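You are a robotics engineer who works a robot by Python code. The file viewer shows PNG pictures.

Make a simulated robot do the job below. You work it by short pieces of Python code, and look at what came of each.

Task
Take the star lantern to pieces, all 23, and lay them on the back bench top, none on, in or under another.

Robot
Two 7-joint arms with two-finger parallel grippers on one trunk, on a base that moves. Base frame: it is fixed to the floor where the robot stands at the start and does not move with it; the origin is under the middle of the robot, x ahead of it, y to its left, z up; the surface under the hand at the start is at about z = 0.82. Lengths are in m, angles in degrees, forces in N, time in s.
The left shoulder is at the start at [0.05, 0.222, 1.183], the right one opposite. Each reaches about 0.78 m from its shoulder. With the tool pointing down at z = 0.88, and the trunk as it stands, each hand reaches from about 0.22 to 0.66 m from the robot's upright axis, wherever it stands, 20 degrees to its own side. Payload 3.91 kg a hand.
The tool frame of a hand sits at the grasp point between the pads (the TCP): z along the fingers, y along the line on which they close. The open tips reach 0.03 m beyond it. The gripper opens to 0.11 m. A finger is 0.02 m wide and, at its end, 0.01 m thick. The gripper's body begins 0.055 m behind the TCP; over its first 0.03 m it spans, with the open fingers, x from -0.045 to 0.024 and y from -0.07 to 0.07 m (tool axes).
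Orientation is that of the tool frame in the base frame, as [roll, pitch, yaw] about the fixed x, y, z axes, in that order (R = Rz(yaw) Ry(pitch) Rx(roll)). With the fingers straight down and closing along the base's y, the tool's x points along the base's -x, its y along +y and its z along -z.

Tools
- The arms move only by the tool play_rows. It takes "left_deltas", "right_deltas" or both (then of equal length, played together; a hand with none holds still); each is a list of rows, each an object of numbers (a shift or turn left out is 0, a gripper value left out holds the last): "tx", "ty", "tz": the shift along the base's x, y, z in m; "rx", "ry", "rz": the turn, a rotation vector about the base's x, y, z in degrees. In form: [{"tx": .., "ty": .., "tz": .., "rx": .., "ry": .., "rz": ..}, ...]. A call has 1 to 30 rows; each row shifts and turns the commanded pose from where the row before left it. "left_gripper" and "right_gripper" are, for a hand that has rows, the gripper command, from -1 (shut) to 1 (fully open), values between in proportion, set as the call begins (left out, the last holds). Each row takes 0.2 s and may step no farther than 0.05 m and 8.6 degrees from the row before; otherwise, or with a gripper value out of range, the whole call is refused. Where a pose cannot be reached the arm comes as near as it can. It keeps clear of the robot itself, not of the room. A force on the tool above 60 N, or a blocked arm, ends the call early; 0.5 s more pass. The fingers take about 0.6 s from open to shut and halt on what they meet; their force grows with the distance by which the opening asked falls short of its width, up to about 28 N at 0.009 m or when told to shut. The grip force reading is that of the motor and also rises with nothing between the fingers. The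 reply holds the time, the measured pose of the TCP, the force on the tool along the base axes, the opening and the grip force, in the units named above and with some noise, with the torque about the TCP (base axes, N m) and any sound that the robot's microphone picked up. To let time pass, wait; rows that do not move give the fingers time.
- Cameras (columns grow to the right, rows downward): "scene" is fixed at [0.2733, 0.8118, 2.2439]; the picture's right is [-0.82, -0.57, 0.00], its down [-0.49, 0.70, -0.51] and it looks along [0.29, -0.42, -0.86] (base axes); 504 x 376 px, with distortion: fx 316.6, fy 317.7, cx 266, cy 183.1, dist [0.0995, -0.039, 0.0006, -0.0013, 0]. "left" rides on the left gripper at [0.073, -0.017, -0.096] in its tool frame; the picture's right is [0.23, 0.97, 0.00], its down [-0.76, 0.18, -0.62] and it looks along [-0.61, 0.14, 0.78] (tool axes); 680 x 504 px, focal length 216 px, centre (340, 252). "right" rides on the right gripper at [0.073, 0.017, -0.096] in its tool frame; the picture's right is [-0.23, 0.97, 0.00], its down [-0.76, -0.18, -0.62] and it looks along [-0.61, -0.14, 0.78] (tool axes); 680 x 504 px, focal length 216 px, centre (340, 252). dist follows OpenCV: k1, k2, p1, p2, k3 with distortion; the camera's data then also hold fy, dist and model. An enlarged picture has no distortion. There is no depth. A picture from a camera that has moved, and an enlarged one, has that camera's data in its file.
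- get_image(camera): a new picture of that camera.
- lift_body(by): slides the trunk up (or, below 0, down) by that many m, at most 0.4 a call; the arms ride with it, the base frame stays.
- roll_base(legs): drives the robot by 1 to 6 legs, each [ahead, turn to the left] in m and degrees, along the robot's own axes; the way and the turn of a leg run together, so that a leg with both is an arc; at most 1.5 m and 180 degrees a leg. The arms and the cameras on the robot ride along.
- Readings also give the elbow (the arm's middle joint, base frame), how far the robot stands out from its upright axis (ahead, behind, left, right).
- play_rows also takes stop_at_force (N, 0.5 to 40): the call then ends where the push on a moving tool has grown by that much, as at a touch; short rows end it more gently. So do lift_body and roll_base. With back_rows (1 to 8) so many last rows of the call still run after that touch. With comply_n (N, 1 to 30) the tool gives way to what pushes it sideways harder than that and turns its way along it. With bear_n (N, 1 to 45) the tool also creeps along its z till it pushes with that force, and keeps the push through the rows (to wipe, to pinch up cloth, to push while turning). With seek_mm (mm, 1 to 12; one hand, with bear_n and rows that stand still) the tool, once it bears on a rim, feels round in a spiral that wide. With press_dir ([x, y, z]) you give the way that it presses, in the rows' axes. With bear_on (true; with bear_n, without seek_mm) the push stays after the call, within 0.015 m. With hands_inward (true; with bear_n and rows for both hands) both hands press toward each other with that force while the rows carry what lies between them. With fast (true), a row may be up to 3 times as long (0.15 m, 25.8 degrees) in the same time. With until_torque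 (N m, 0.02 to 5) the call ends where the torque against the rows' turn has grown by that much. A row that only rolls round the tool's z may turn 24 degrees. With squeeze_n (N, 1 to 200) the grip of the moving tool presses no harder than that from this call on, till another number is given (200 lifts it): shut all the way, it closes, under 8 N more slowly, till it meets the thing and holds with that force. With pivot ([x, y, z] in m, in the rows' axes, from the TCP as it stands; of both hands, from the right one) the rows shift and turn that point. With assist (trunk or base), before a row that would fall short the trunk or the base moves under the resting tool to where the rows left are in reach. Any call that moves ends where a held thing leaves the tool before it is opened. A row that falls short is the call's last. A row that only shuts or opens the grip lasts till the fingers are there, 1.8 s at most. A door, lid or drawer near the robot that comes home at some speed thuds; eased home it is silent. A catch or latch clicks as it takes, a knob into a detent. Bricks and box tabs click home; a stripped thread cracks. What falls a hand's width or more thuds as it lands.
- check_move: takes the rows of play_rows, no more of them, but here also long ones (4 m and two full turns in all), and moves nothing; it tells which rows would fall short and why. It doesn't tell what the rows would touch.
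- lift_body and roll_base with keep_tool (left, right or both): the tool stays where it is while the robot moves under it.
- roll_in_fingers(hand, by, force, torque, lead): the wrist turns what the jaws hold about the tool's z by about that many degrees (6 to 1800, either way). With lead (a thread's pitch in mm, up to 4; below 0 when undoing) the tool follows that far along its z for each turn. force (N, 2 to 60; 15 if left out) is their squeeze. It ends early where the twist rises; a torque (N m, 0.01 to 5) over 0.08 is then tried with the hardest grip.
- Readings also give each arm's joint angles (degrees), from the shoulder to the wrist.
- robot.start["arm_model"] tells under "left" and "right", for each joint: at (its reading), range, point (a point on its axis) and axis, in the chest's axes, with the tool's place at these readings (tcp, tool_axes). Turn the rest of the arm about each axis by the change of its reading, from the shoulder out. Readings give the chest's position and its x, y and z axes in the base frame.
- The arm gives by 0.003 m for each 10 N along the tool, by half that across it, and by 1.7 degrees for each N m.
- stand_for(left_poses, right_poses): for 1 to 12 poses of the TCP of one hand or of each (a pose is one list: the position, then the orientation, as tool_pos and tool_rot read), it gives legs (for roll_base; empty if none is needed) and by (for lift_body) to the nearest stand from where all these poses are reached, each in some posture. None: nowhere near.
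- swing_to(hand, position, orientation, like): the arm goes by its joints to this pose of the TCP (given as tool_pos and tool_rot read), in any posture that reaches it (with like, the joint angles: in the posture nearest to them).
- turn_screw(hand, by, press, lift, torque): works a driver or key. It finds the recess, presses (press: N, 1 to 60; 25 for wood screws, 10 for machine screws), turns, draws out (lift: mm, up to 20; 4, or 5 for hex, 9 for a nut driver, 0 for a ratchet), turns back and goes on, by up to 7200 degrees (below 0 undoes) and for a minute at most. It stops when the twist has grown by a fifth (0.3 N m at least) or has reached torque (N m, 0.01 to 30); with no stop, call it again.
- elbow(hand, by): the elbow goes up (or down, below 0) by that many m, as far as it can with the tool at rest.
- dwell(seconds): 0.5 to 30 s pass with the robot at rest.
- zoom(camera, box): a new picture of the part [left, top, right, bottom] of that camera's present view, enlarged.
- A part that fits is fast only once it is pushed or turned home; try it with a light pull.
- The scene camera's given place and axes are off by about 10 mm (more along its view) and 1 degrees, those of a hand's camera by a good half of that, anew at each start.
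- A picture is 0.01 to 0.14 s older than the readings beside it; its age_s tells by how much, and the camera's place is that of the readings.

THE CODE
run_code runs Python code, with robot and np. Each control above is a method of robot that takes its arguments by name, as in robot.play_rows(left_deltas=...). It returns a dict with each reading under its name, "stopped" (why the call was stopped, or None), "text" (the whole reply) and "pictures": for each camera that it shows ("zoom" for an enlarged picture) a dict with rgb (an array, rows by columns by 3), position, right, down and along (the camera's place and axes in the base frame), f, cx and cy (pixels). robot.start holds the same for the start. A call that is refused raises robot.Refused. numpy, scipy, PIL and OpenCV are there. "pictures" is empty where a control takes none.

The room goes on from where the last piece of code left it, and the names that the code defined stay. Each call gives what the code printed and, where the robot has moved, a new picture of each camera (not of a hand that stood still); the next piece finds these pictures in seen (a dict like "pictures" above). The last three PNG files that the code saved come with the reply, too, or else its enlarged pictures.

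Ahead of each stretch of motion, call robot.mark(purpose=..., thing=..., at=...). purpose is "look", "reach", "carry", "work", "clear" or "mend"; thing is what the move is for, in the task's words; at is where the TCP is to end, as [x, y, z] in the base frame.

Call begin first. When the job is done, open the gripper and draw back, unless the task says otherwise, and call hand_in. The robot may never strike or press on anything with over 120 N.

Request:
begin()

```text
The code runs in /workdir/runs/start0.
clock: 0.0
left_tool_pos: [0.4144, 0.3986, 1.0614]
left_tool_rot: [-179.9, -0.1, -179.9]
left_force: [0.3, -0.1, 0.5]
left_moment: [0.0, -0.02, 0.05]
left_grip_width: 0.1101
left_gripper_force: 0.1
left_joint angles: [-35.5, 114.5, 33.3, 99.4, 108.8, -82.4, 22.1]
left_elbow: [0.1426, 0.4911, 1.2842]
right_tool_pos: [0.397, -0.0709, 1.1574]
right_tool_rot: [-180.0, 0.0, -179.9]
right_force: [0.7, 0.0, -0.6]
right_moment: [-0.02, 0.01, 0.0]
right_grip_width: 0.1097
right_gripper_force: 0.2
right_joint angles: [98.3, 24.0, -68.7, 98.6, -77.9, 112.9, -101.5]
right_elbow: [0.3252, -0.3309, 1.2325]
trunk travel left (down, up): [-0.425, 0.057]
robot x, y, heading: [-0.0011, 0.0015, 0.2]
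stands out: [0.458, 0.293, 0.557, 0.392]
chest position: [-0.0001, -0.0008, 1.1816]
chest axes: [[1.0, 0.0, 0.0], [0.0, 1.0, 0.0], [0.0, 0.0, 1.0]]
at 0 s; pictures: scene, right, left
```

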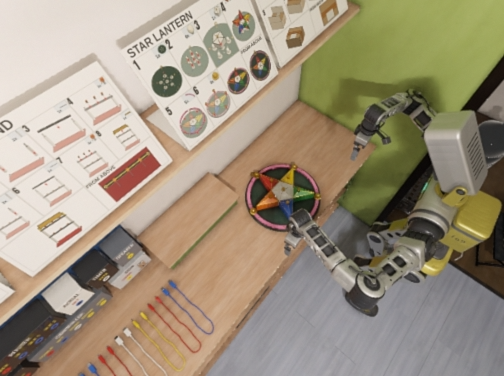

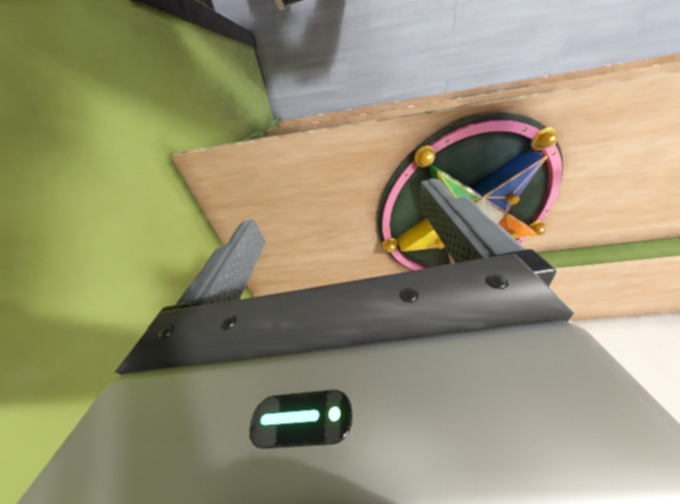

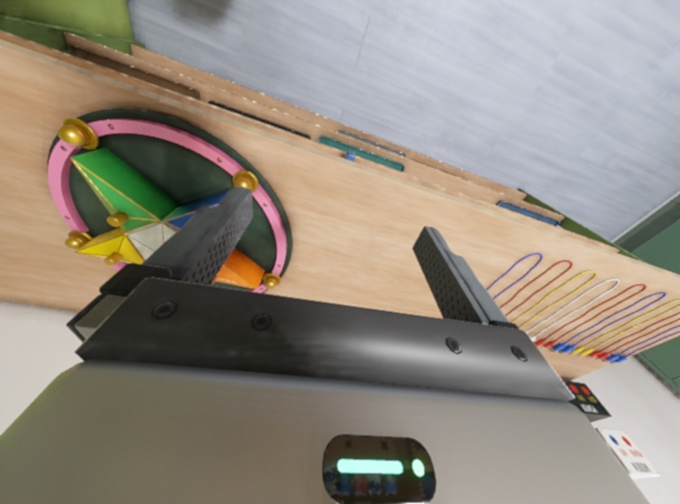

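```python
from PIL import Image
import os
print(robot.start.keys())
def save(p,name): Image.fromarray(p['rgb']).save(name)
z=robot.zoom(camera='scene',box=[115,0,285,150]); save(z['pictures']['zoom'],'z1.png'); print(z['text'])
z=robot.zoom(camera='scene',box=[235,150,335,245]); save(z['pictures']['zoom'],'z2.png')
z=robot.zoom(camera='scene',box=[120,90,380,290]); save(z['pictures']['zoom'],'z3.png')
print({k:v for k,v in z['pictures']['zoom'].items() if k!='rgb'})
print(robot.start['arm_model'])
```

```text
dict_keys(['stopped', 'text', 'clock', 'left_tool_pos', 'left_tool_rot', 'left_force', 'left_moment', 'left_grip_width', 'left_gripper_force', 'left_joint angles', 'left_elbow', 'right_tool_pos', 'right_tool_rot', 'right_force', 'right_moment', 'right_grip_width', 'right_gripper_force', 'right_joint angles', 'right_elbow', 'trunk travel left (down, up)', 'robot x, y, heading', 'stands out', 'chest position', 'chest axes', 'pictures', 'arm_model'])
2.59 times; it has an f, cx and cy of its own
{'position': array([0.2733, 0.8118, 2.2439]), 'right': array([-0.8201, -0.5722,  0.    ]), 'down': array([-0.4911,  0.7039, -0.5131]), 'along': array([ 0.2936, -0.4208, -0.8583]), 'f': 603.8, 'cx': 280.8, 'cy': 175.4, 'age_s': 0.131}
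{'left': {'at': [-35.45, 114.47, 33.27, 99.39, 108.83, -82.38, 22.14], 'range': [[-66.0, 170.0], [-23.0, 147.0], [-147.0, 147.0], [2.0, 144.0], [-164.0, 164.0], [-115.0, 115.0], [-172.0, 172.0]], 'point': [[0.05, 0.1578, 0.0], [0.05, 0.2222, 0.0], [0.0715, 0.3035, 0.0301], [0.1409, 0.4886, 0.0989], [0.2335, 0.4714, 0.0931], [0.4134, 0.3984, 0.0672], [0.4134, 0.3985, 0.0122]], 'axis': [[0.0, -1.0, 0.0], [0.8146, 0.0, -0.58], [-0.2403, -0.9101, -0.3375], [0.0055, 0.3464, -0.9381], [-0.9185, 0.3727, 0.1322], [-0.376, -0.9266, -0.0003], [-0.0004, -0.0001, 1.0]], 'slides': [False, False, False, False, False, False, False], 'tcp': [0.4134, 0.3985, -0.1228], 'tool_axes': [[-1.0, -0.001, -0.0004], [-0.001, 1.0, 0.0001], [0.0004, 0.0001, -1.0]]}, 'right': {'at': [98.34, 23.99, -68.69, 98.61, -77.89, 112.94, -101.48], 'range': [[-66.0, 170.0], [-23.0, 147.0], [-147.0, 147.0], [2.0, 144.0], [-164.0, 164.0], [-115.0, 115.0], [-172.0, 172.0]], 'point': [[0.05, -0.1578, 0.0], [0.05, -0.2222, 0.0], [0.1307, -0.2585, 0.0118], [0.3255, -0.3262, 0.0477], [0.3612, -0.2486, 0.0875], [0.3971, -0.0718, 0.1639], [0.397, -0.0718, 0.1089]], 'axis': [[0.0, -1.0, 0.0], [0.145, 0.0, -0.9894], [0.9039, -0.4066, 0.1325], [-0.2813, -0.332, 0.9004], [0.1832, 0.9024, 0.39], [-0.98, 0.1989, 0.0001], [-0.0001, 0.0002, -1.0]], 'slides': [False, False, False, False, False, False, False], 'tcp': [0.397, -0.0718, -0.0261], 'tool_axes': [[-1.0, -0.0001, 0.0001], [-0.0001, 1.0, 0.0002], [-0.0001, 0.0002, -1.0]]}}
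at 0 s; pictures: z1.png, z2.png, z3.png
```

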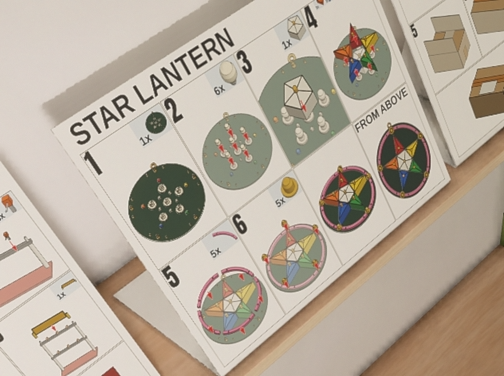

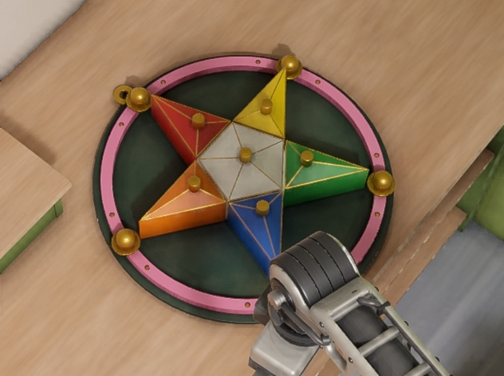

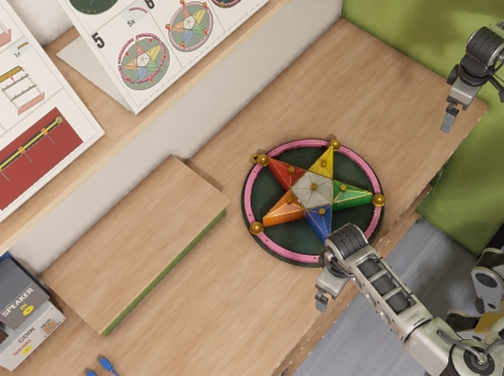

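```python
def zs(cam,box,name,scale=2):
    z=robot.zoom(camera=cam,box=box); p=z['pictures']['zoom']
    im=Image.fromarray(p['rgb']); 
    if scale!=1: im=im.resize((im.width*scale,im.height*scale),Image.LANCZOS)
    im.save(name); return p
zs('scene',[135,25,215,105],'z1.png')
zs('scene',[195,0,275,80],'z2.png')
zs('scene',[165,65,245,145],'z3.png')
```

```text
at 0 s; pictures: z1.png, z2.png, z3.png
```

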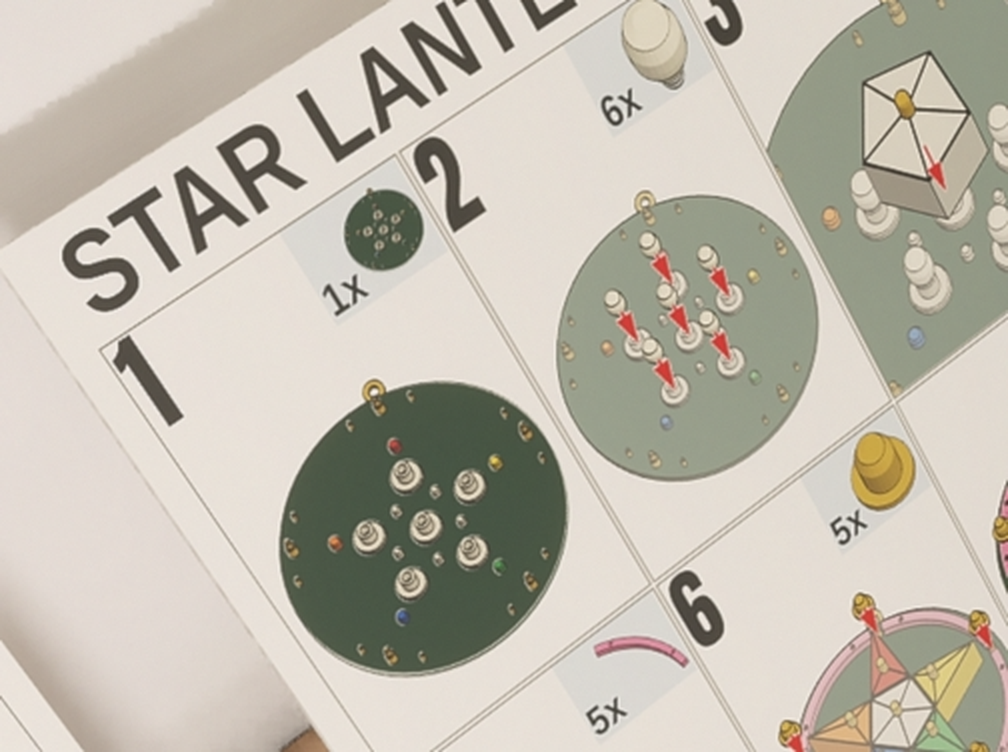

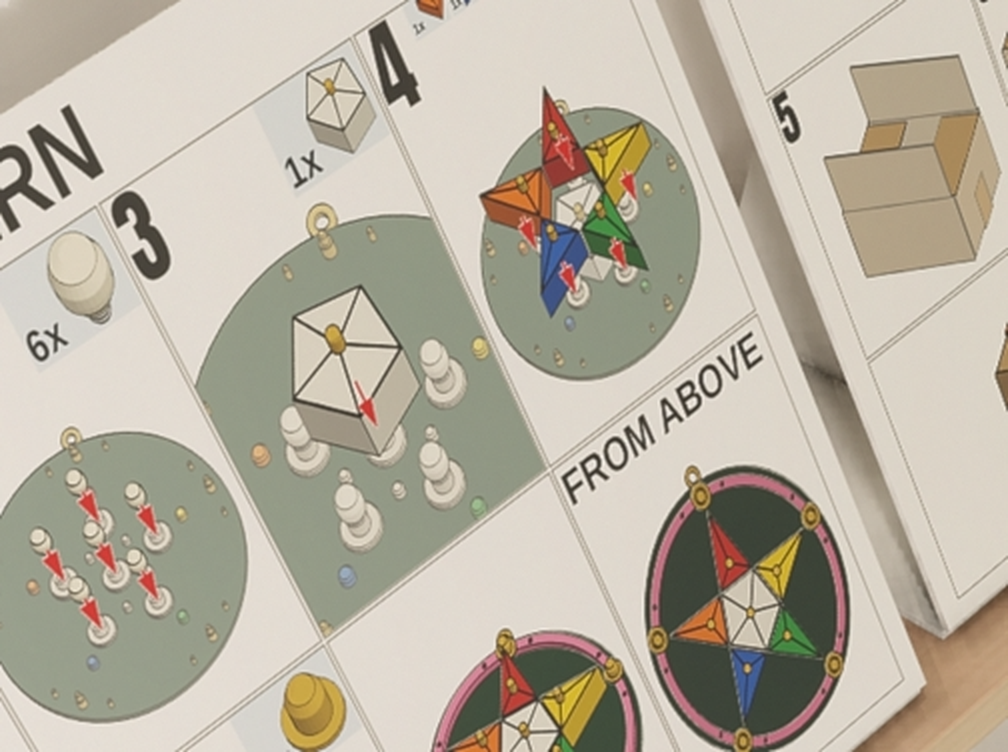

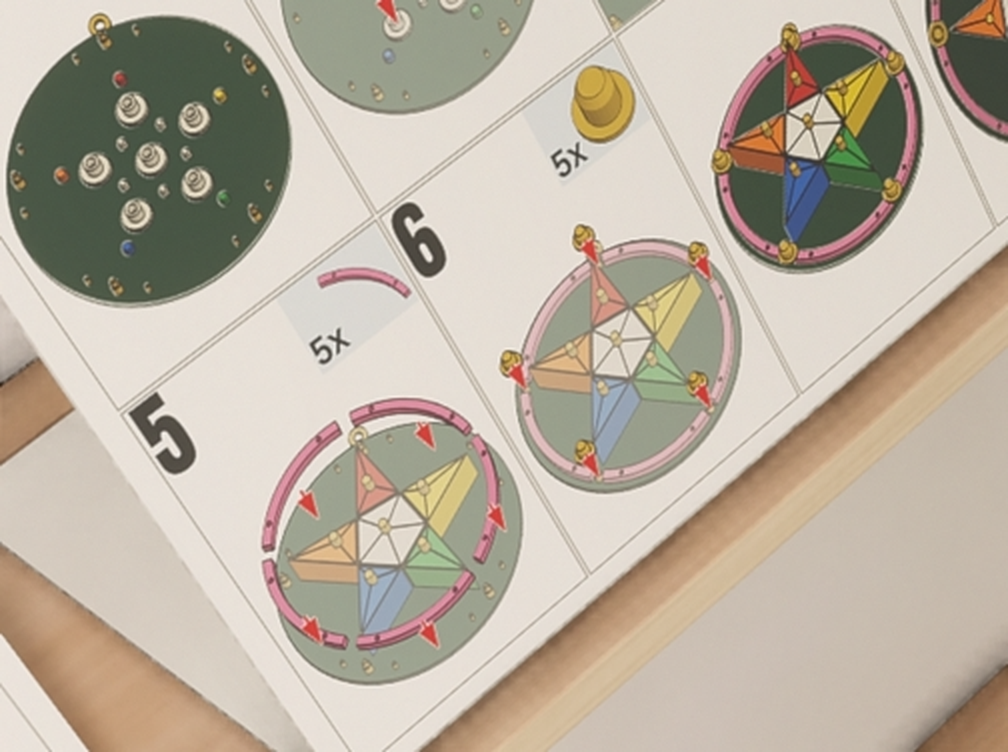

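```python
p=robot.get_image(camera='scene')['pictures']['scene']
Image.fromarray(p['rgb']).resize((1512,1128),Image.LANCZOS).save('z1.png')
zs('scene',[120,160,260,280],'z2.png')
zs('scene',[260,80,400,220],'z3.png')
```

```text
at 0 s; pictures: z1.png, z2.png, z3.png
```

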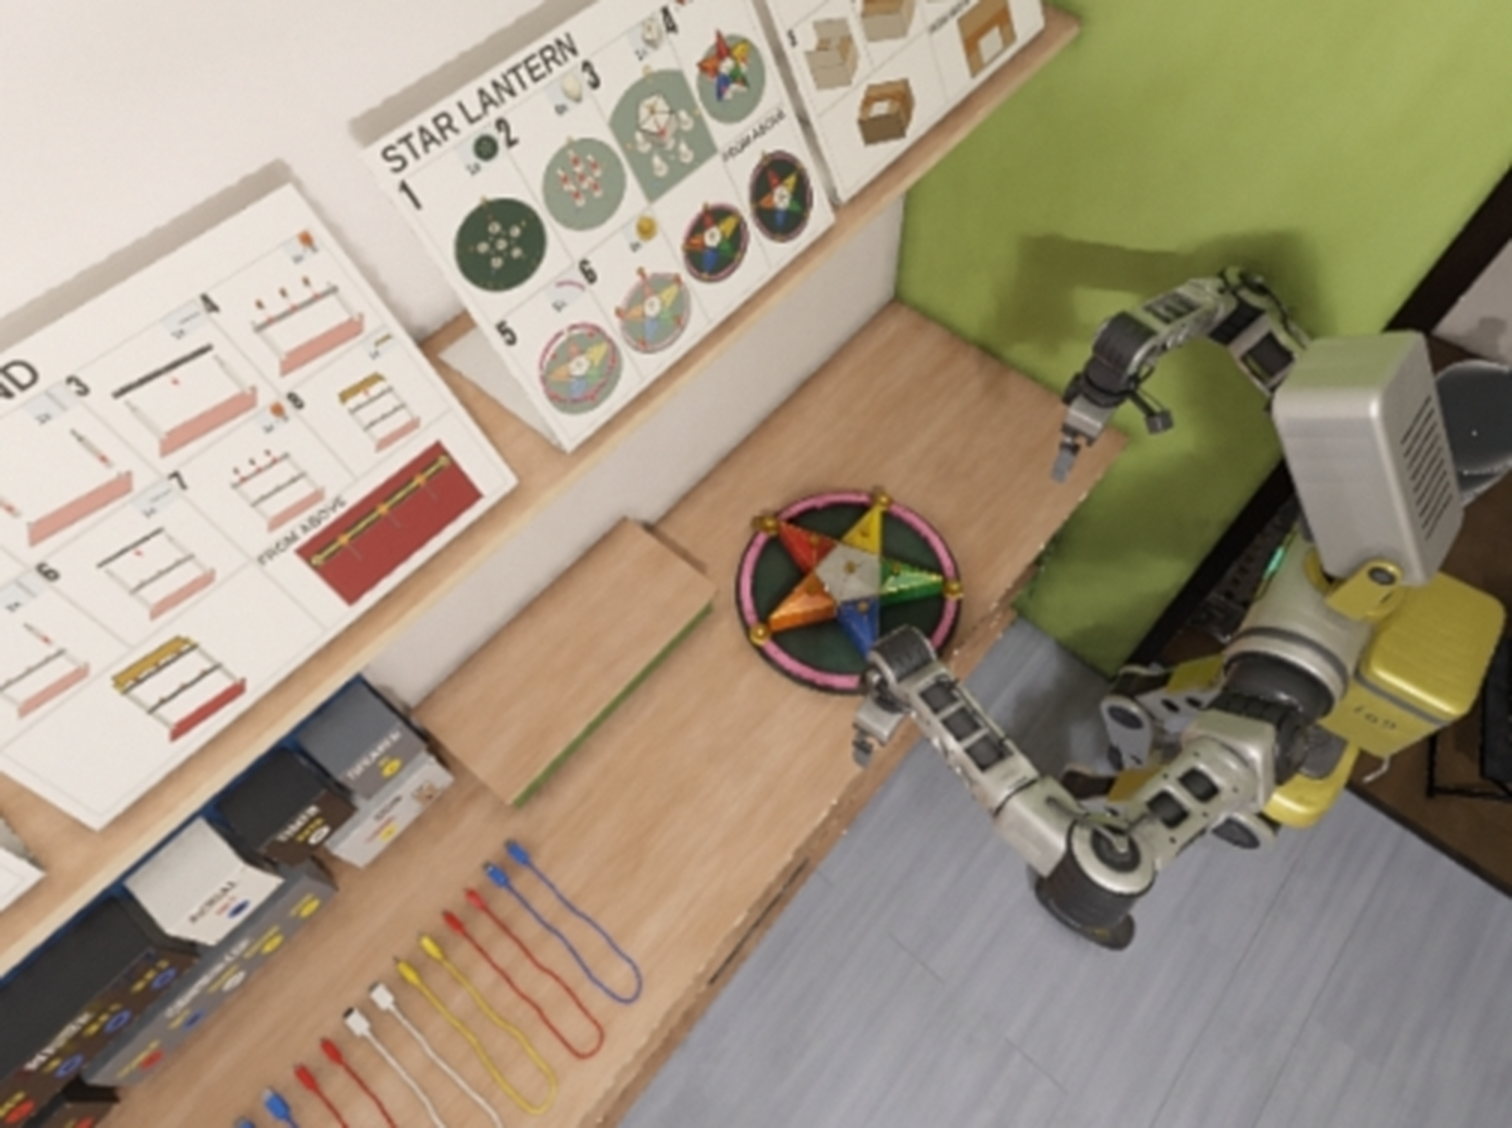

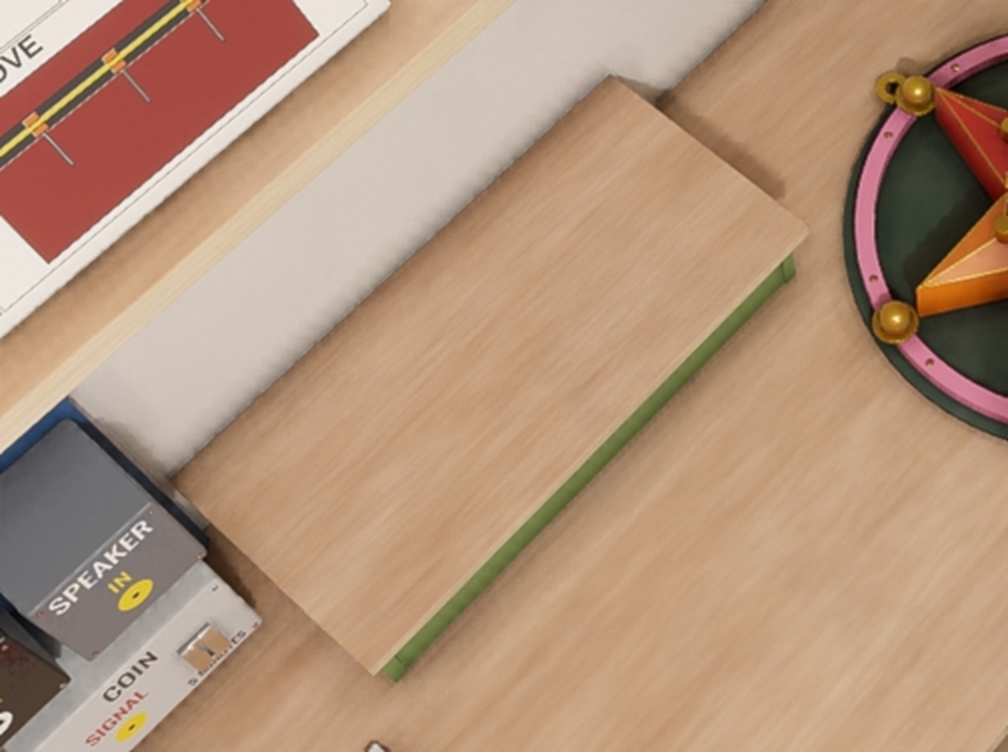

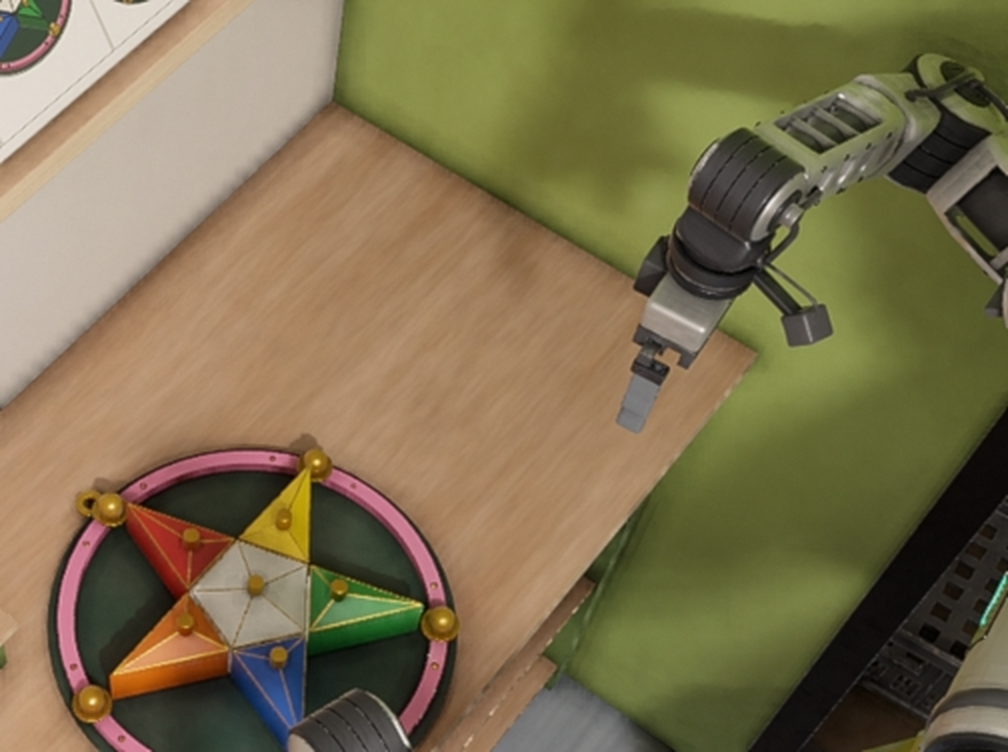

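```python
import cv2
from scipy.spatial.transform import Rotation as Rot
np.set_printoptions(precision=4,suppress=True,linewidth=150)
def ray(p,u,v):
    if 'dist' in p and p.get('dist') is not None:
        K=np.array([[p['f'],0,p['cx']],[0,p.get('fy',p['f']),p['cy']],[0,0,1]])
        x,y=cv2.undistortPoints(np.array([[[u,v]]],float),K,np.array(p['dist'],float))[0,0]
    else:
        x=(u-p['cx'])/p['f']; y=(v-p['cy'])/p['f']
    d=np.array(p['right'])*x+np.array(p['down'])*y+np.array(p['along'])
    return np.array(p['position']),d/np.linalg.norm(d)
def onz(p,u,v,z):
    o,d=ray(p,u,v); return o+d*(z-o[2])/d[2]
def proj(p,X):
    X=np.atleast_2d(X)-np.array(p['position'])
    c=np.stack([X@p['right'],X@p['down'],X@p['along']],1)
    if 'dist' in p and p.get('dist') is not None:
        K=np.array([[p['f'],0,p['cx']],[0,p.get('fy',p['f']),p['cy']],[0,0,1]])
        return cv2.projectPoints(c,np.zeros(3),np.zeros(3),K,np.array(p['dist'],float))[0][:,0]
    return np.stack([p['cx']+p['f']*c[:,0]/c[:,2],p['cy']+p['f']*c[:,1]/c[:,2]],1)
def tri(rays):
    A=np.zeros((3,3));b=np.zeros(3)
    for o,d in rays:
        M=np.eye(3)-np.outer(d,d);A+=M;b+=M@o
    X=np.linalg.solve(A,b)
    return X,[float(np.linalg.norm(np.cross(X-o,d))) for o,d in rays]
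S0=robot.start['pictures']
for c in S0: print(c,{k:v for k,v in S0[c].items() if k!='rgb'})
ps=S0['scene']
for n,(u,v) in dict(backright=(895,301),frontright=(1128,440),front2=(640,1050),back2=(655,525),riserFL=(515,805),riserFR=(712,608),cable1=(517,850),cable1b=(640,985)).items():
    print(n,onz(ps,(u+.5)/3-.5,(v+.5)/3-.5,0.82))
def ortho(p,z,x0,x1,y0,y1,res=0.001):
    xs=np.arange(x1,x0,-res); ys=np.arange(y1,y0,-res)
    Y,X=np.meshgrid(ys,xs)
    P=np.stack([X.ravel(),Y.ravel(),np.full(X.size,z)],1)
    uv=proj(p,P).astype(np.float32).reshape(X.shape+(2,))
    im=cv2.remap(p['rgb'],uv[...,0],uv[...,1],cv2.INTER_CUBIC)
    return im
def grid(im,x0,x1,y0,y1,res,step=0.1,col=(0,0,255)):
    im=im.copy()
    for x in np.arange(np.ceil(x0/step)*step,x1,step):
        r=int(round((x1-x)/res)); cv2.line(im,(0,r),(im.shape[1],r),col,1); cv2.putText(im,'%.2f'%x,(2,r-2),0,0.45,(0,0,0),1)
    for y in np.arange(np.ceil(y0/step)*step,y1,step):
        c=int(round((y1-y)/res)); cv2.line(im,(c,0),(c,im.shape[0]),col,1); cv2.putText(im,'%.2f'%y,(c+2,12),0,0.45,(0,0,0),1)
    return im
pz=robot.zoom(camera='scene',box=[130,80,400,330])['pictures']['zoom']
b=(0.2,1.0,-0.5,1.1)
Image.fromarray(grid(ortho(ps,0.82,*b,res=0.0012),*b,0.0012)).save('z1.png')
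zs('left',[30,90,310,310],'z2.png',scale=2)
zs('right',[360,100,580,280],'z3.png',scale=2)
```

```text
scene {'position': array([0.2733, 0.8118, 2.2439]), 'right': array([-0.8201, -0.5722,  0.    ]), 'down': array([-0.4911,  0.7039, -0.5131]), 'along': array([ 0.2936, -0.4208, -0.8583]), 'f': 316.6, 'cx': 266.0, 'cy': 183.1, 'fy': 317.7, 'dist': array([ 0.0995, -0.039 ,  0.0006, -0.0013,  0.    ]), 'model': 'radial', 'age_s': 0.131}
right {'position': array([ 0.3234, -0.0562,  1.2512]), 'right': array([0.2274, 0.9738, 0.0009]), 'down': array([ 0.7607, -0.1782,  0.6241]), 'along': array([ 0.608 , -0.1413, -0.7813]), 'f': 216.0, 'cx': 340.0, 'cy': 252.0, 'age_s': 0.113}
left {'position': array([0.3403, 0.3816, 1.1568]), 'right': array([-0.2269,  0.9739,  0.0035]), 'down': array([0.7615, 0.1751, 0.624 ]), 'along': array([ 0.6072,  0.1443, -0.7814]), 'f': 216.0, 'cx': 340.0, 'cy': 252.0, 'age_s': 0.136}
backright [ 0.9387 -0.4868  0.82  ]
frontright [ 0.3958 -0.4304  0.82  ]
front2 [0.4974 0.8522 0.82  ]
back2 [0.9991 0.2169 0.82  ]
riserFL [0.8549 0.7153 0.82  ]
riserFR [0.8159 0.2899 0.82  ]
cable1 [0.8068 0.7605 0.82  ]
cable1b [0.5464 0.7948 0.82  ]
at 0 s; pictures: z1.png, z2.png, z3.png
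```

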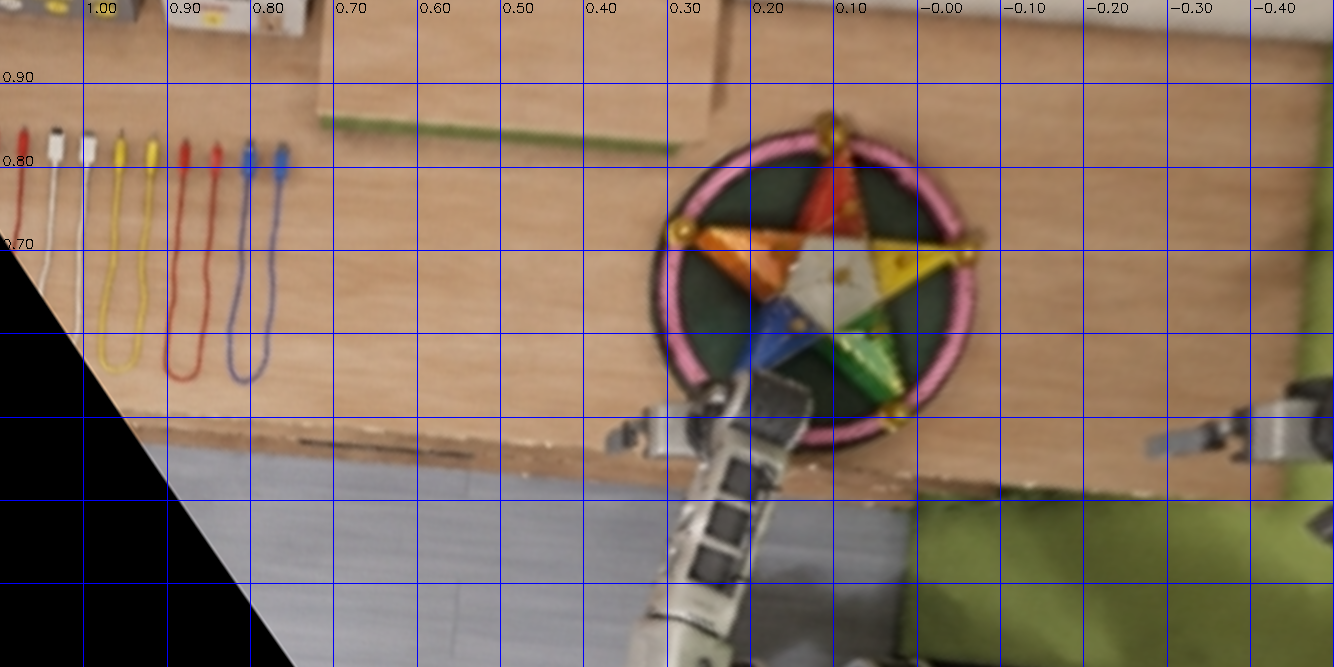

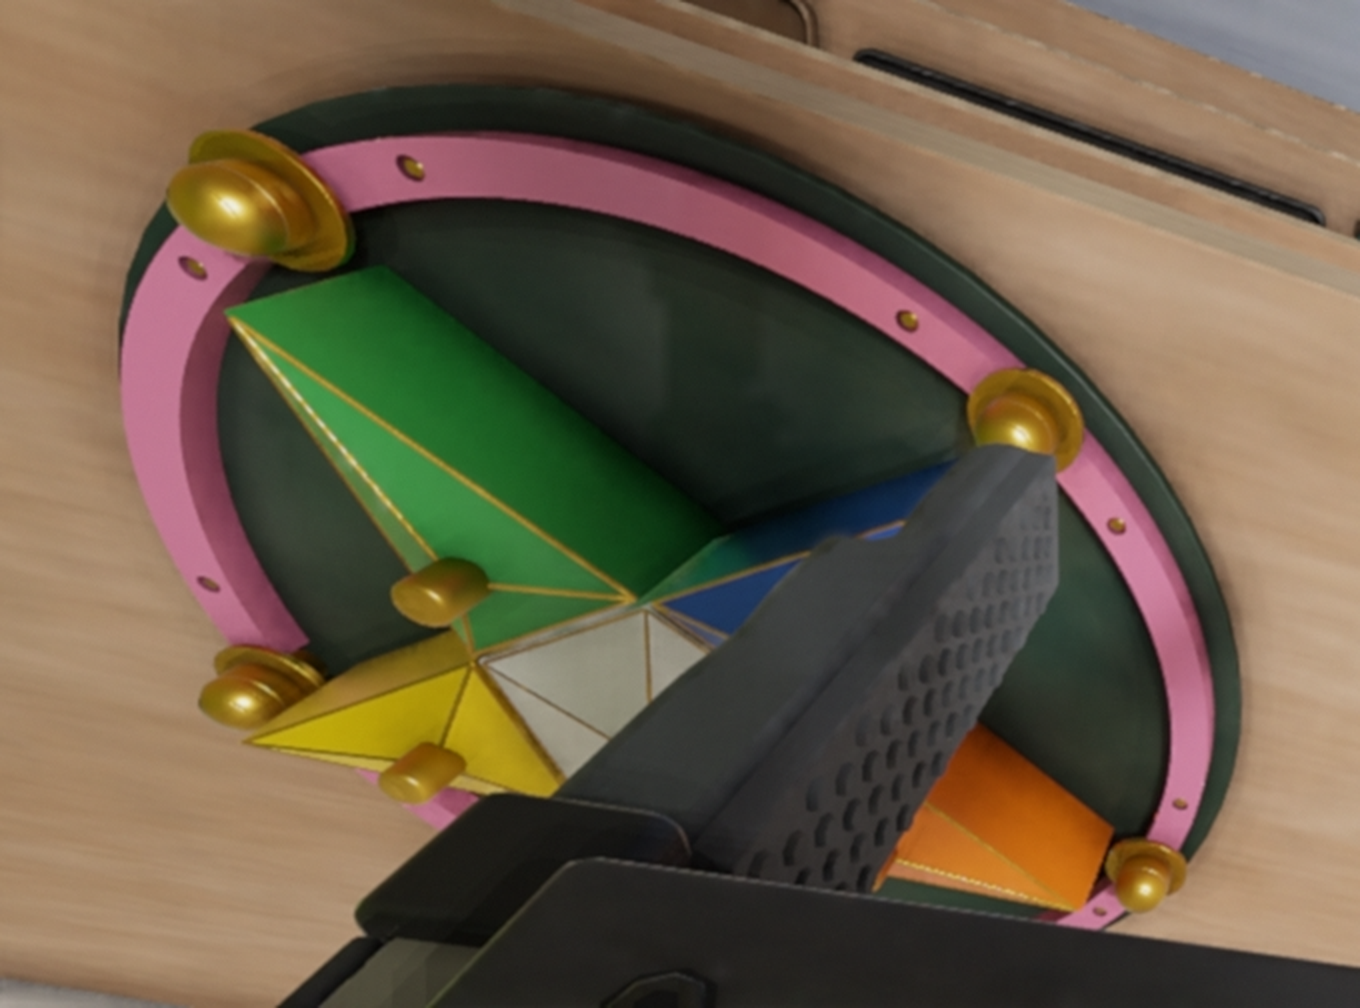

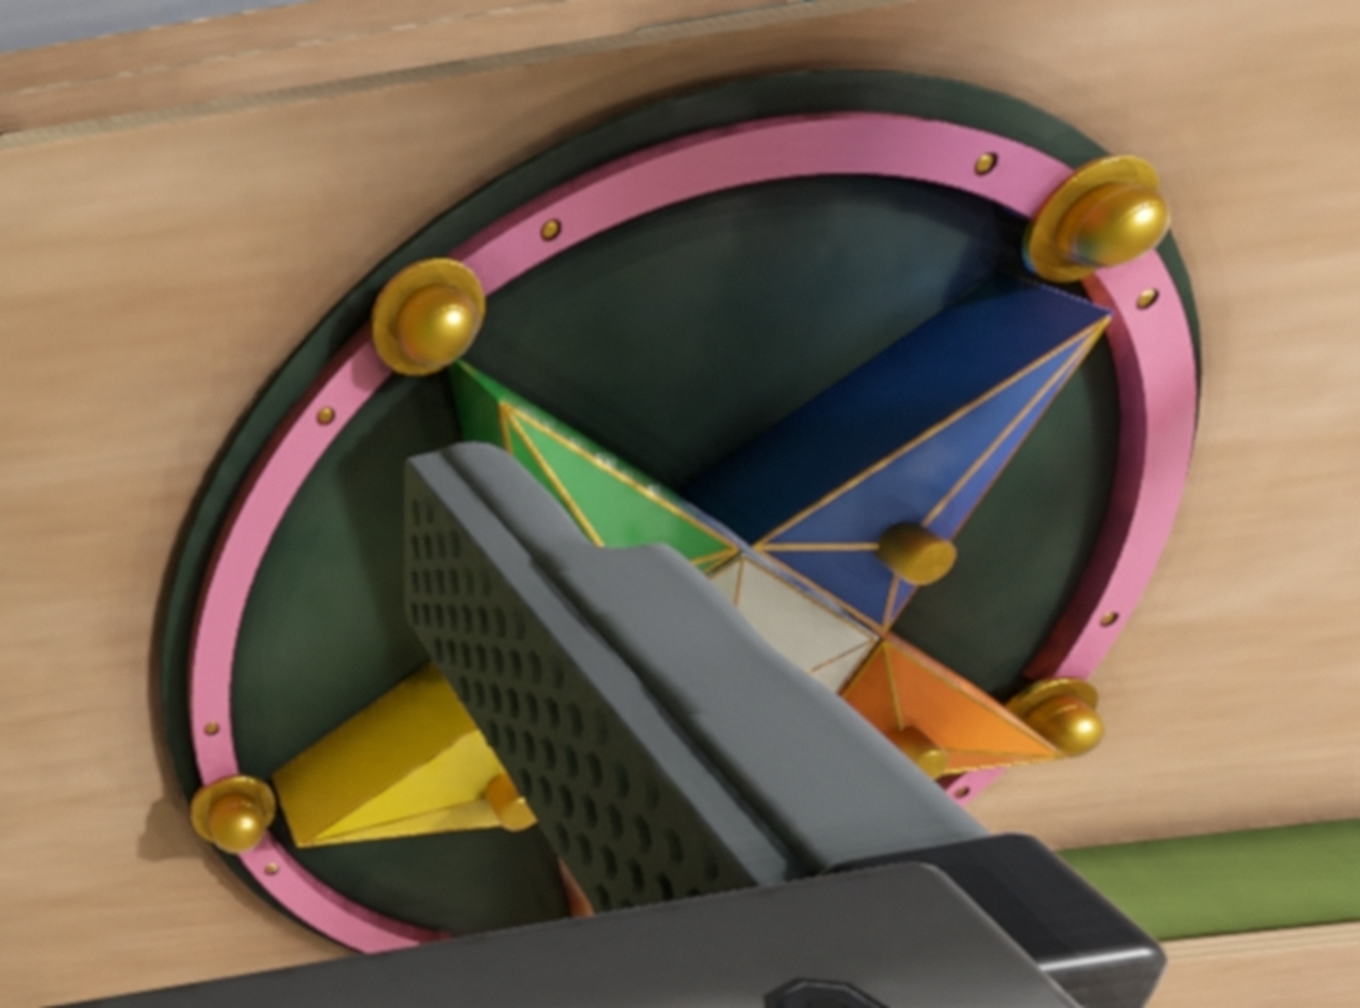

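```python
PL0=zs('left',[30,90,310,310],'a.png',scale=2)
PR0=zs('right',[360,100,580,280],'b.png',scale=2)
PS0=zs('scene',[238,156,328,236],'z1.png',scale=3)
for p in (PL0,PR0,PS0): print({k:v for k,v in p.items() if k!='rgb'},p['rgb'].shape)
```

```text
{'position': array([0.3403, 0.3816, 1.1568]), 'right': array([-0.2269,  0.9739,  0.0035]), 'down': array([0.7615, 0.1751, 0.624 ]), 'along': array([ 0.6072,  0.1443, -0.7814]), 'f': 494.8, 'cx': 729.5, 'cy': 371.1, 'age_s': 0.136} (504, 680, 3)
{'position': array([ 0.3234, -0.0562,  1.2512]), 'right': array([0.2274, 0.9738, 0.0009]), 'down': array([ 0.7607, -0.1782,  0.6241]), 'along': array([ 0.608 , -0.1413, -0.7813]), 'f': 604.8, 'cx': -24.0, 'cy': 425.6, 'age_s': 0.113} (504, 680, 3)
{'position': array([0.2733, 0.8118, 2.2439]), 'right': array([-0.8201, -0.5722,  0.    ]), 'down': array([-0.4911,  0.7039, -0.5131]), 'along': array([ 0.2936, -0.4208, -0.8583]), 'f': 1498.4, 'cx': 171.9, 'cy': 127.8, 'age_s': 0.131} (376, 504, 3)
at 0 s; pictures: a.png, b.png, z1.png
```

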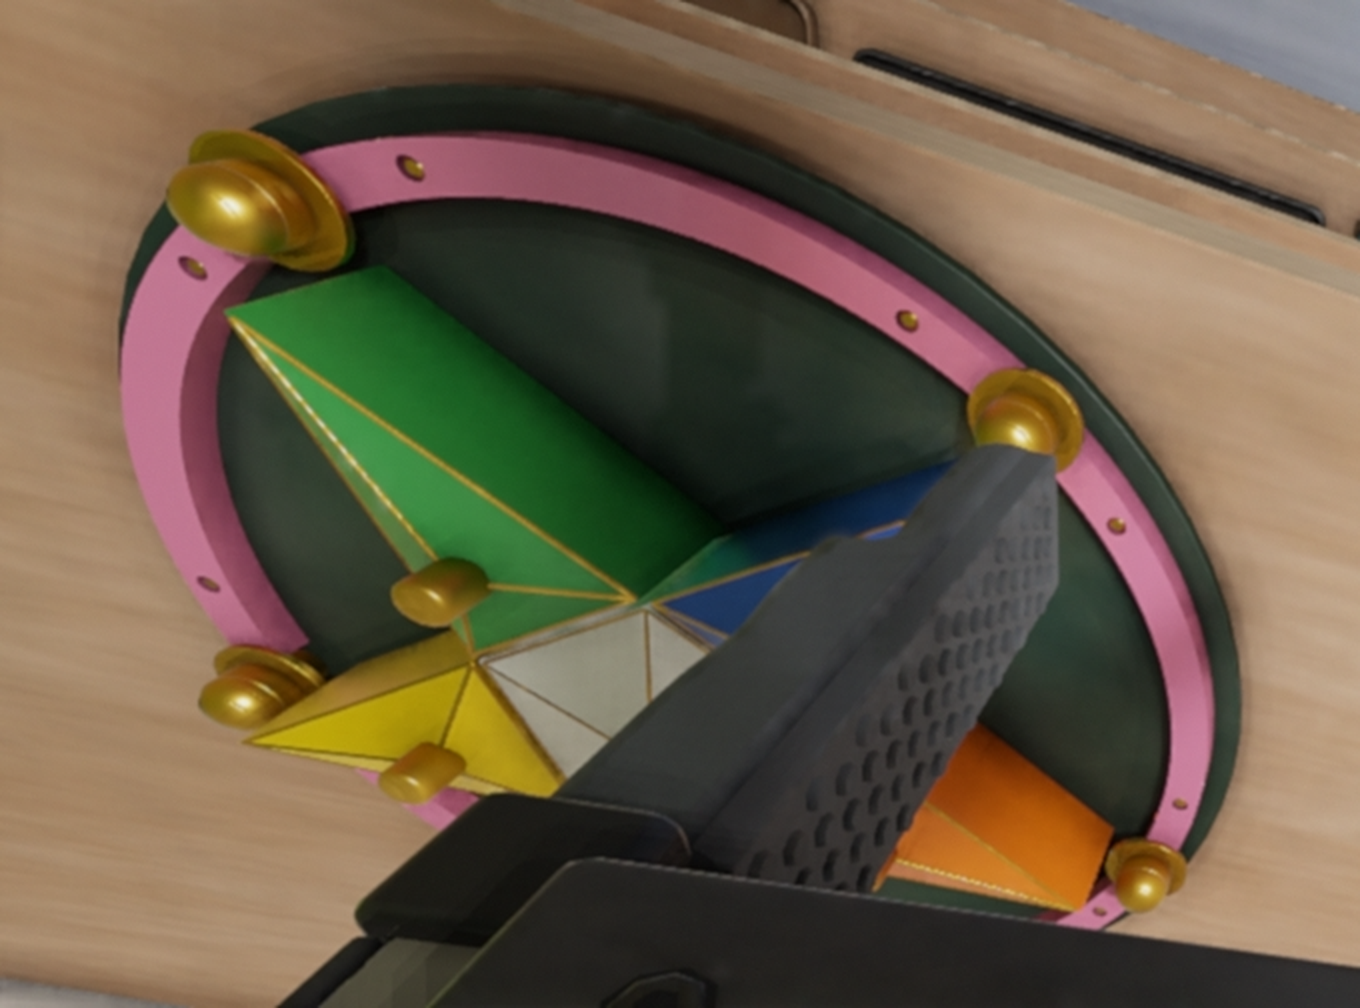

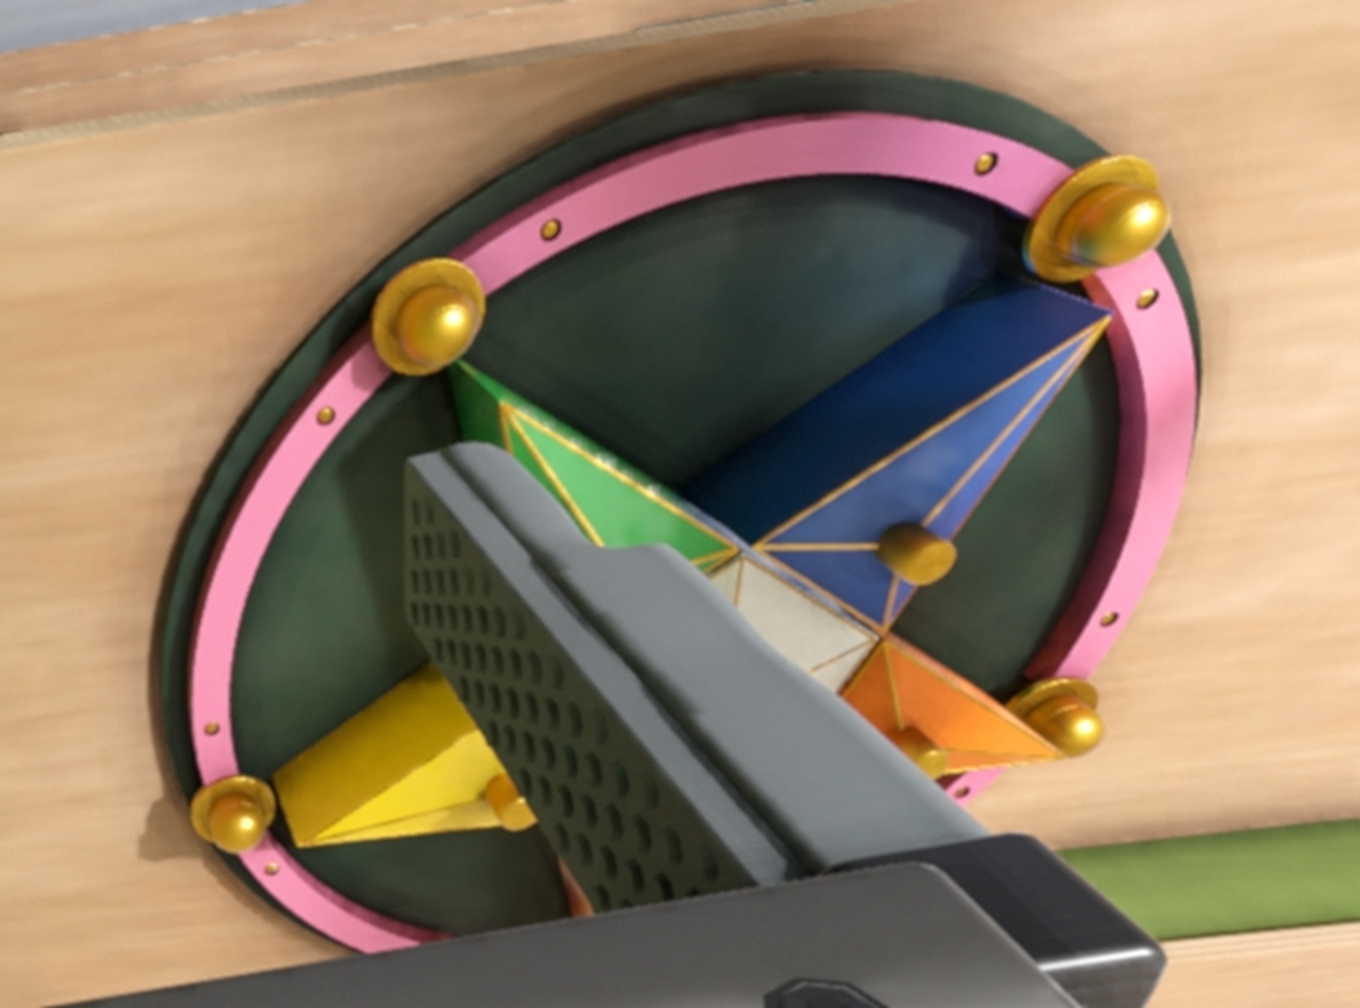

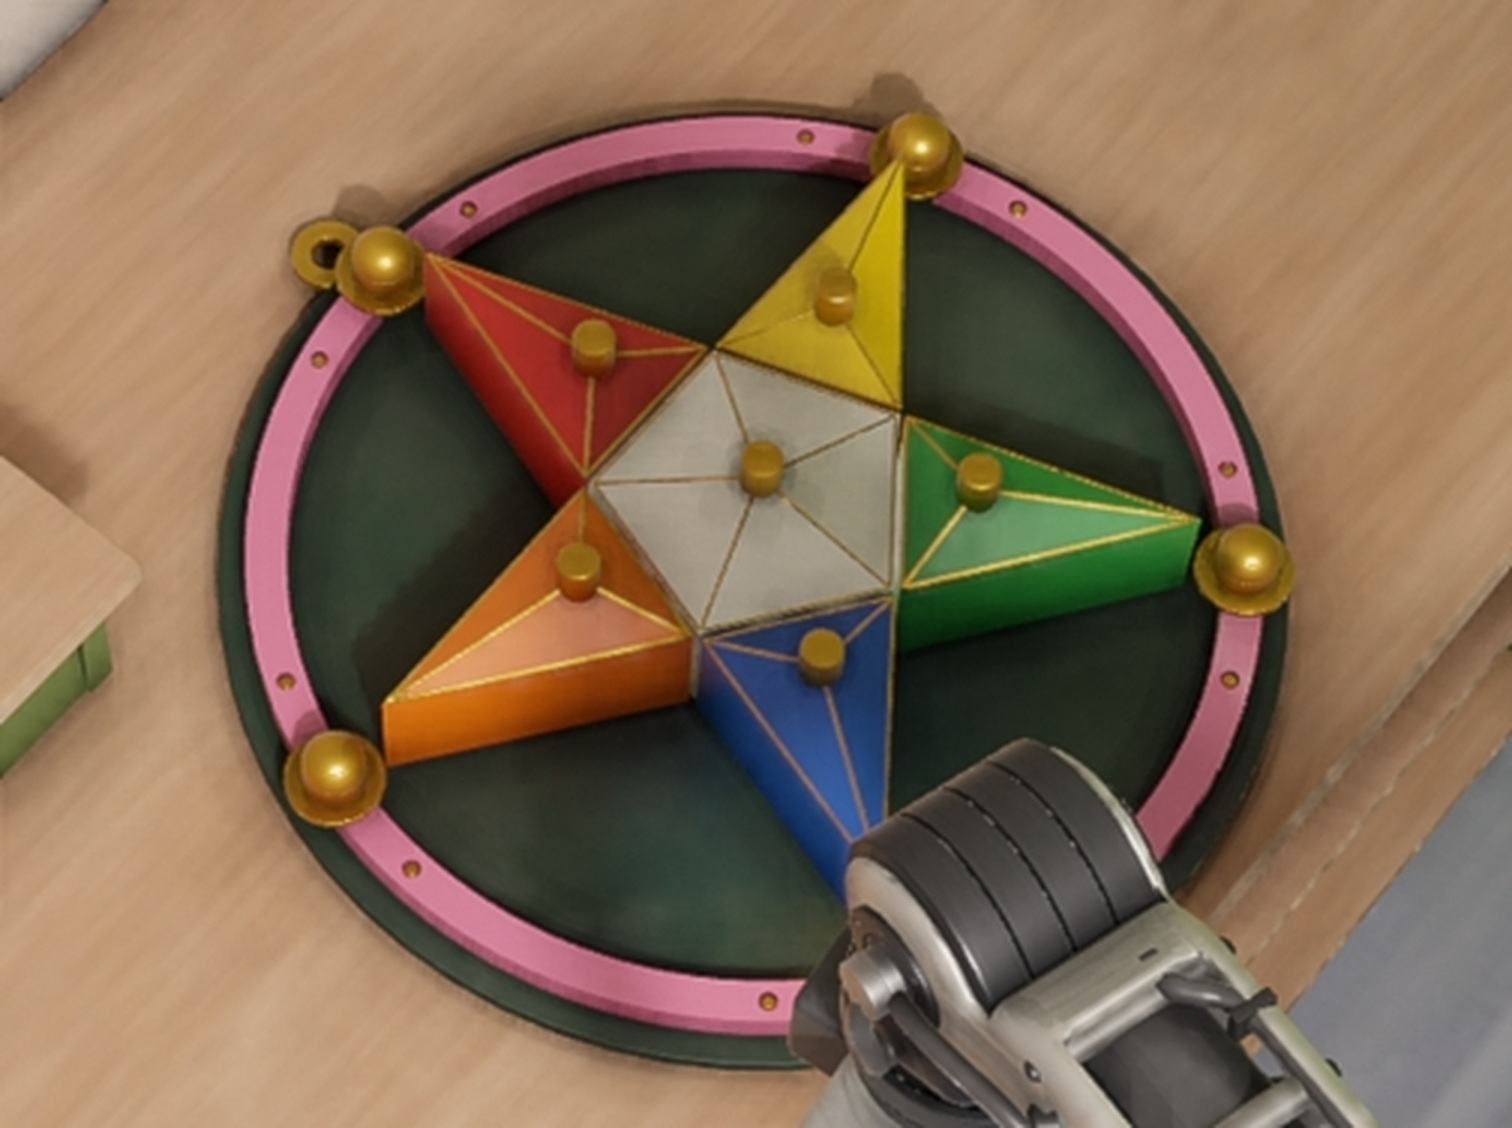

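```python
from scipy.optimize import least_squares
def campose(p,d):
    # d: 6 params in camera axes (shift m, rotvec rad)
    R=np.stack([p['right'],p['down'],p['along']],1)
    U,_,Vt=np.linalg.svd(R);R=U@Vt
    R2=R@Rot.from_rotvec(d[3:]).as_matrix()
    q=dict(p);q['position']=np.array(p['position'])+R@d[:3];q['right'],q['down'],q['along']=R2.T
    return q
MN=['cx','cy','th','Rp','dp','za','Rt','zt','Ri','Rk','zk','zkc','Rc','zf']
M=dict(cx=.65,cy=.125,th=np.radians(-5),Rp=.175,dp=.22,za=.845,Rt=.15,zt=.87,Ri=.06,Rk=.075,zk=.9,zkc=.9,Rc=.175,zf=.847)
def pol(m,r,a,z): return np.array([m['cx']+r*np.cos(a),m['cy']+r*np.sin(a),z])
def mp(m,key):
    t=key[0]; a=m['th']+(key[1] if len(key)>1 else 0)*2*np.pi/5
    if t=='pin': return pol(m,m['Rp'],a+key[2]*m['dp'],m['za'])
    if t=='tip': return pol(m,m['Rt'],a,m['zt'])
    if t=='cor': return pol(m,m['Ri'],a+np.pi/5,m['zt'])
    if t=='knob': return pol(m,m['Rk'],a,m['zk'])
    if t=='kc': return pol(m,0,a,m['zkc'])
    if t=='fl': return pol(m,m['Rc'],a,m['zf'])
OBS=[]
def add(cam,p,scale,d,sig=0.7):
    for k,(u,v) in d.items(): OBS.append((cam,p,k,np.array([(u+.5)/scale-.5,(v+.5)/scale-.5]),sig*(1 if k[0]=='pin' else 2)))
add('scene',PS0,3,{('pin',0,-1):(468,209),('pin',0,1):(318,359),('pin',1,-1):(286,681),('pin',1,1):(411,869),('pin',2,-1):(768,1001),('pin',3,-1):(1229,680),('pin',3,1):(1227,469),('pin',4,-1):(1018,208),('pin',4,1):(805,136),
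 ('tip',0):(427,254),('tip',1):(384,701),('tip',3):(1201,519),('tip',4):(903,158),('knob',0):(593,336),('knob',1):(578,560),('knob',2):(821,646),('knob',3):(979,467),('knob',4):(836,283),('kc',):(761,456),
 ('cor',0):(588,481),('cor',1):(698,636),('cor',2):(896,592),('cor',3):(903,411),('cor',4):(713,347),('fl',1):(335,779),('fl',3):(1244,569)},0.5)
add('left',PL0,2,{('pin',3,-1):(411,167),('pin',3,1):(192,267),('pin',2,1):(907,320),('pin',2,-1):(1116,524),('pin',1,1):(1180,803),('pin',1,-1):(1100,911),('pin',4,-1):(208,583),
 ('tip',3):(229,314),('tip',4):(245,742),('tip',1):(1078,909),('knob',3):(417,597),('knob',4):(403,781),('cor',2):(640,603),('cor',3):(476,660),('fl',2):(1025,420)})
add('right',PR0,2,{('pin',3,-1):(550,229),('pin',2,1):(986,162),('pin',2,-1):(1148,298),('pin',1,1):(1108,618),('pin',1,-1):(962,792),('pin',3,1):(325,414),('pin',4,-1):(211,728),('pin',4,1):(271,868),
 ('tip',3):(505,404),('tip',2):(1110,316),('tip',1):(1062,757),('tip',4):(298,845),('knob',2):(930,562),('cor',2):(746,549),('cor',1):(884,637),('fl',3):(429,318),('fl',4):(233,811)})
CD={c:np.zeros(6) for c in ('scene','left','right')}
def solve(verbose=True):
    global M,CD
    cams=list(CD)
    def unpack(x):
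        m=dict(zip(MN,x[:len(MN)])); cd={c:x[len(MN)+6*i:len(MN)+6*i+6] for i,c in enumerate(cams)}
        return m,cd
    def res(x):
        m,cd=unpack(x);r=[];cache={}
        for cam,p,k,uv,s in OBS:
            if id(p) not in cache: cache[id(p)]=campose(p,cd[cam])
            r+=list((proj(cache[id(p)],mp(m,k))[0]-uv)/s)
        for c in cams:
            s=1 if c=='scene' else .55
            r+=list(cd[c][:3]/(np.array([.007,.007,.012])*s))+list(cd[c][3:]/(np.radians(.7)*s))
        return np.array(r)
    x0=np.concatenate([[M[n] for n in MN]]+[CD[c] for c in cams])
    s=least_squares(res,x0,x_scale=1e-3,loss='soft_l1',f_scale=2)
    M,CD=unpack(s.x); cov=np.linalg.inv(s.jac.T@s.jac); sd=np.sqrt(np.diag(cov))
    if verbose:
        for i,n in enumerate(MN): print(n,'%.4f +- %.4f'%(M[n],sd[i]),end='; ')
        print()
        for c in cams: print(c,CD[c][:3]*1000,np.degrees(CD[c][3:]))
        r=res(s.x)[:2*len(OBS)].reshape(-1,2); print('rms',np.sqrt((r**2).mean()))
        for o,e in zip(OBS,r):
            if np.abs(e).max()>2.5: print(o[0],o[2],e)
solve()
```

```text
cx 0.6158 +- 0.0045; cy 0.1609 +- 0.0030; th -0.0909 +- 0.0045; Rp 0.1725 +- 0.0014; dp 0.2443 +- 0.0006; za 0.8368 +- 0.0057; Rt 0.1506 +- 0.0013; zt 0.8755 +- 0.0055; Ri 0.0597 +- 0.0006; Rk 0.0747 +- 0.0007; zk 0.9000 +- 0.0054; zkc 0.9013 +- 0.0057; Rc 0.1725 +- 0.0015; zf 0.8397 +- 0.0058; 
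scene [ 2.8941  5.8076 -4.1895] [-1.1972  0.1894  0.1705]
left [-1.1898 -1.594   3.5975] [0.1823 0.2386 0.2365]
right [ 0.8297  3.0009 -2.3821] [-0.0133  0.1795  0.3568]
rms 0.615428630203176
at 0 s; pictures: none, as the robot has not moved
```

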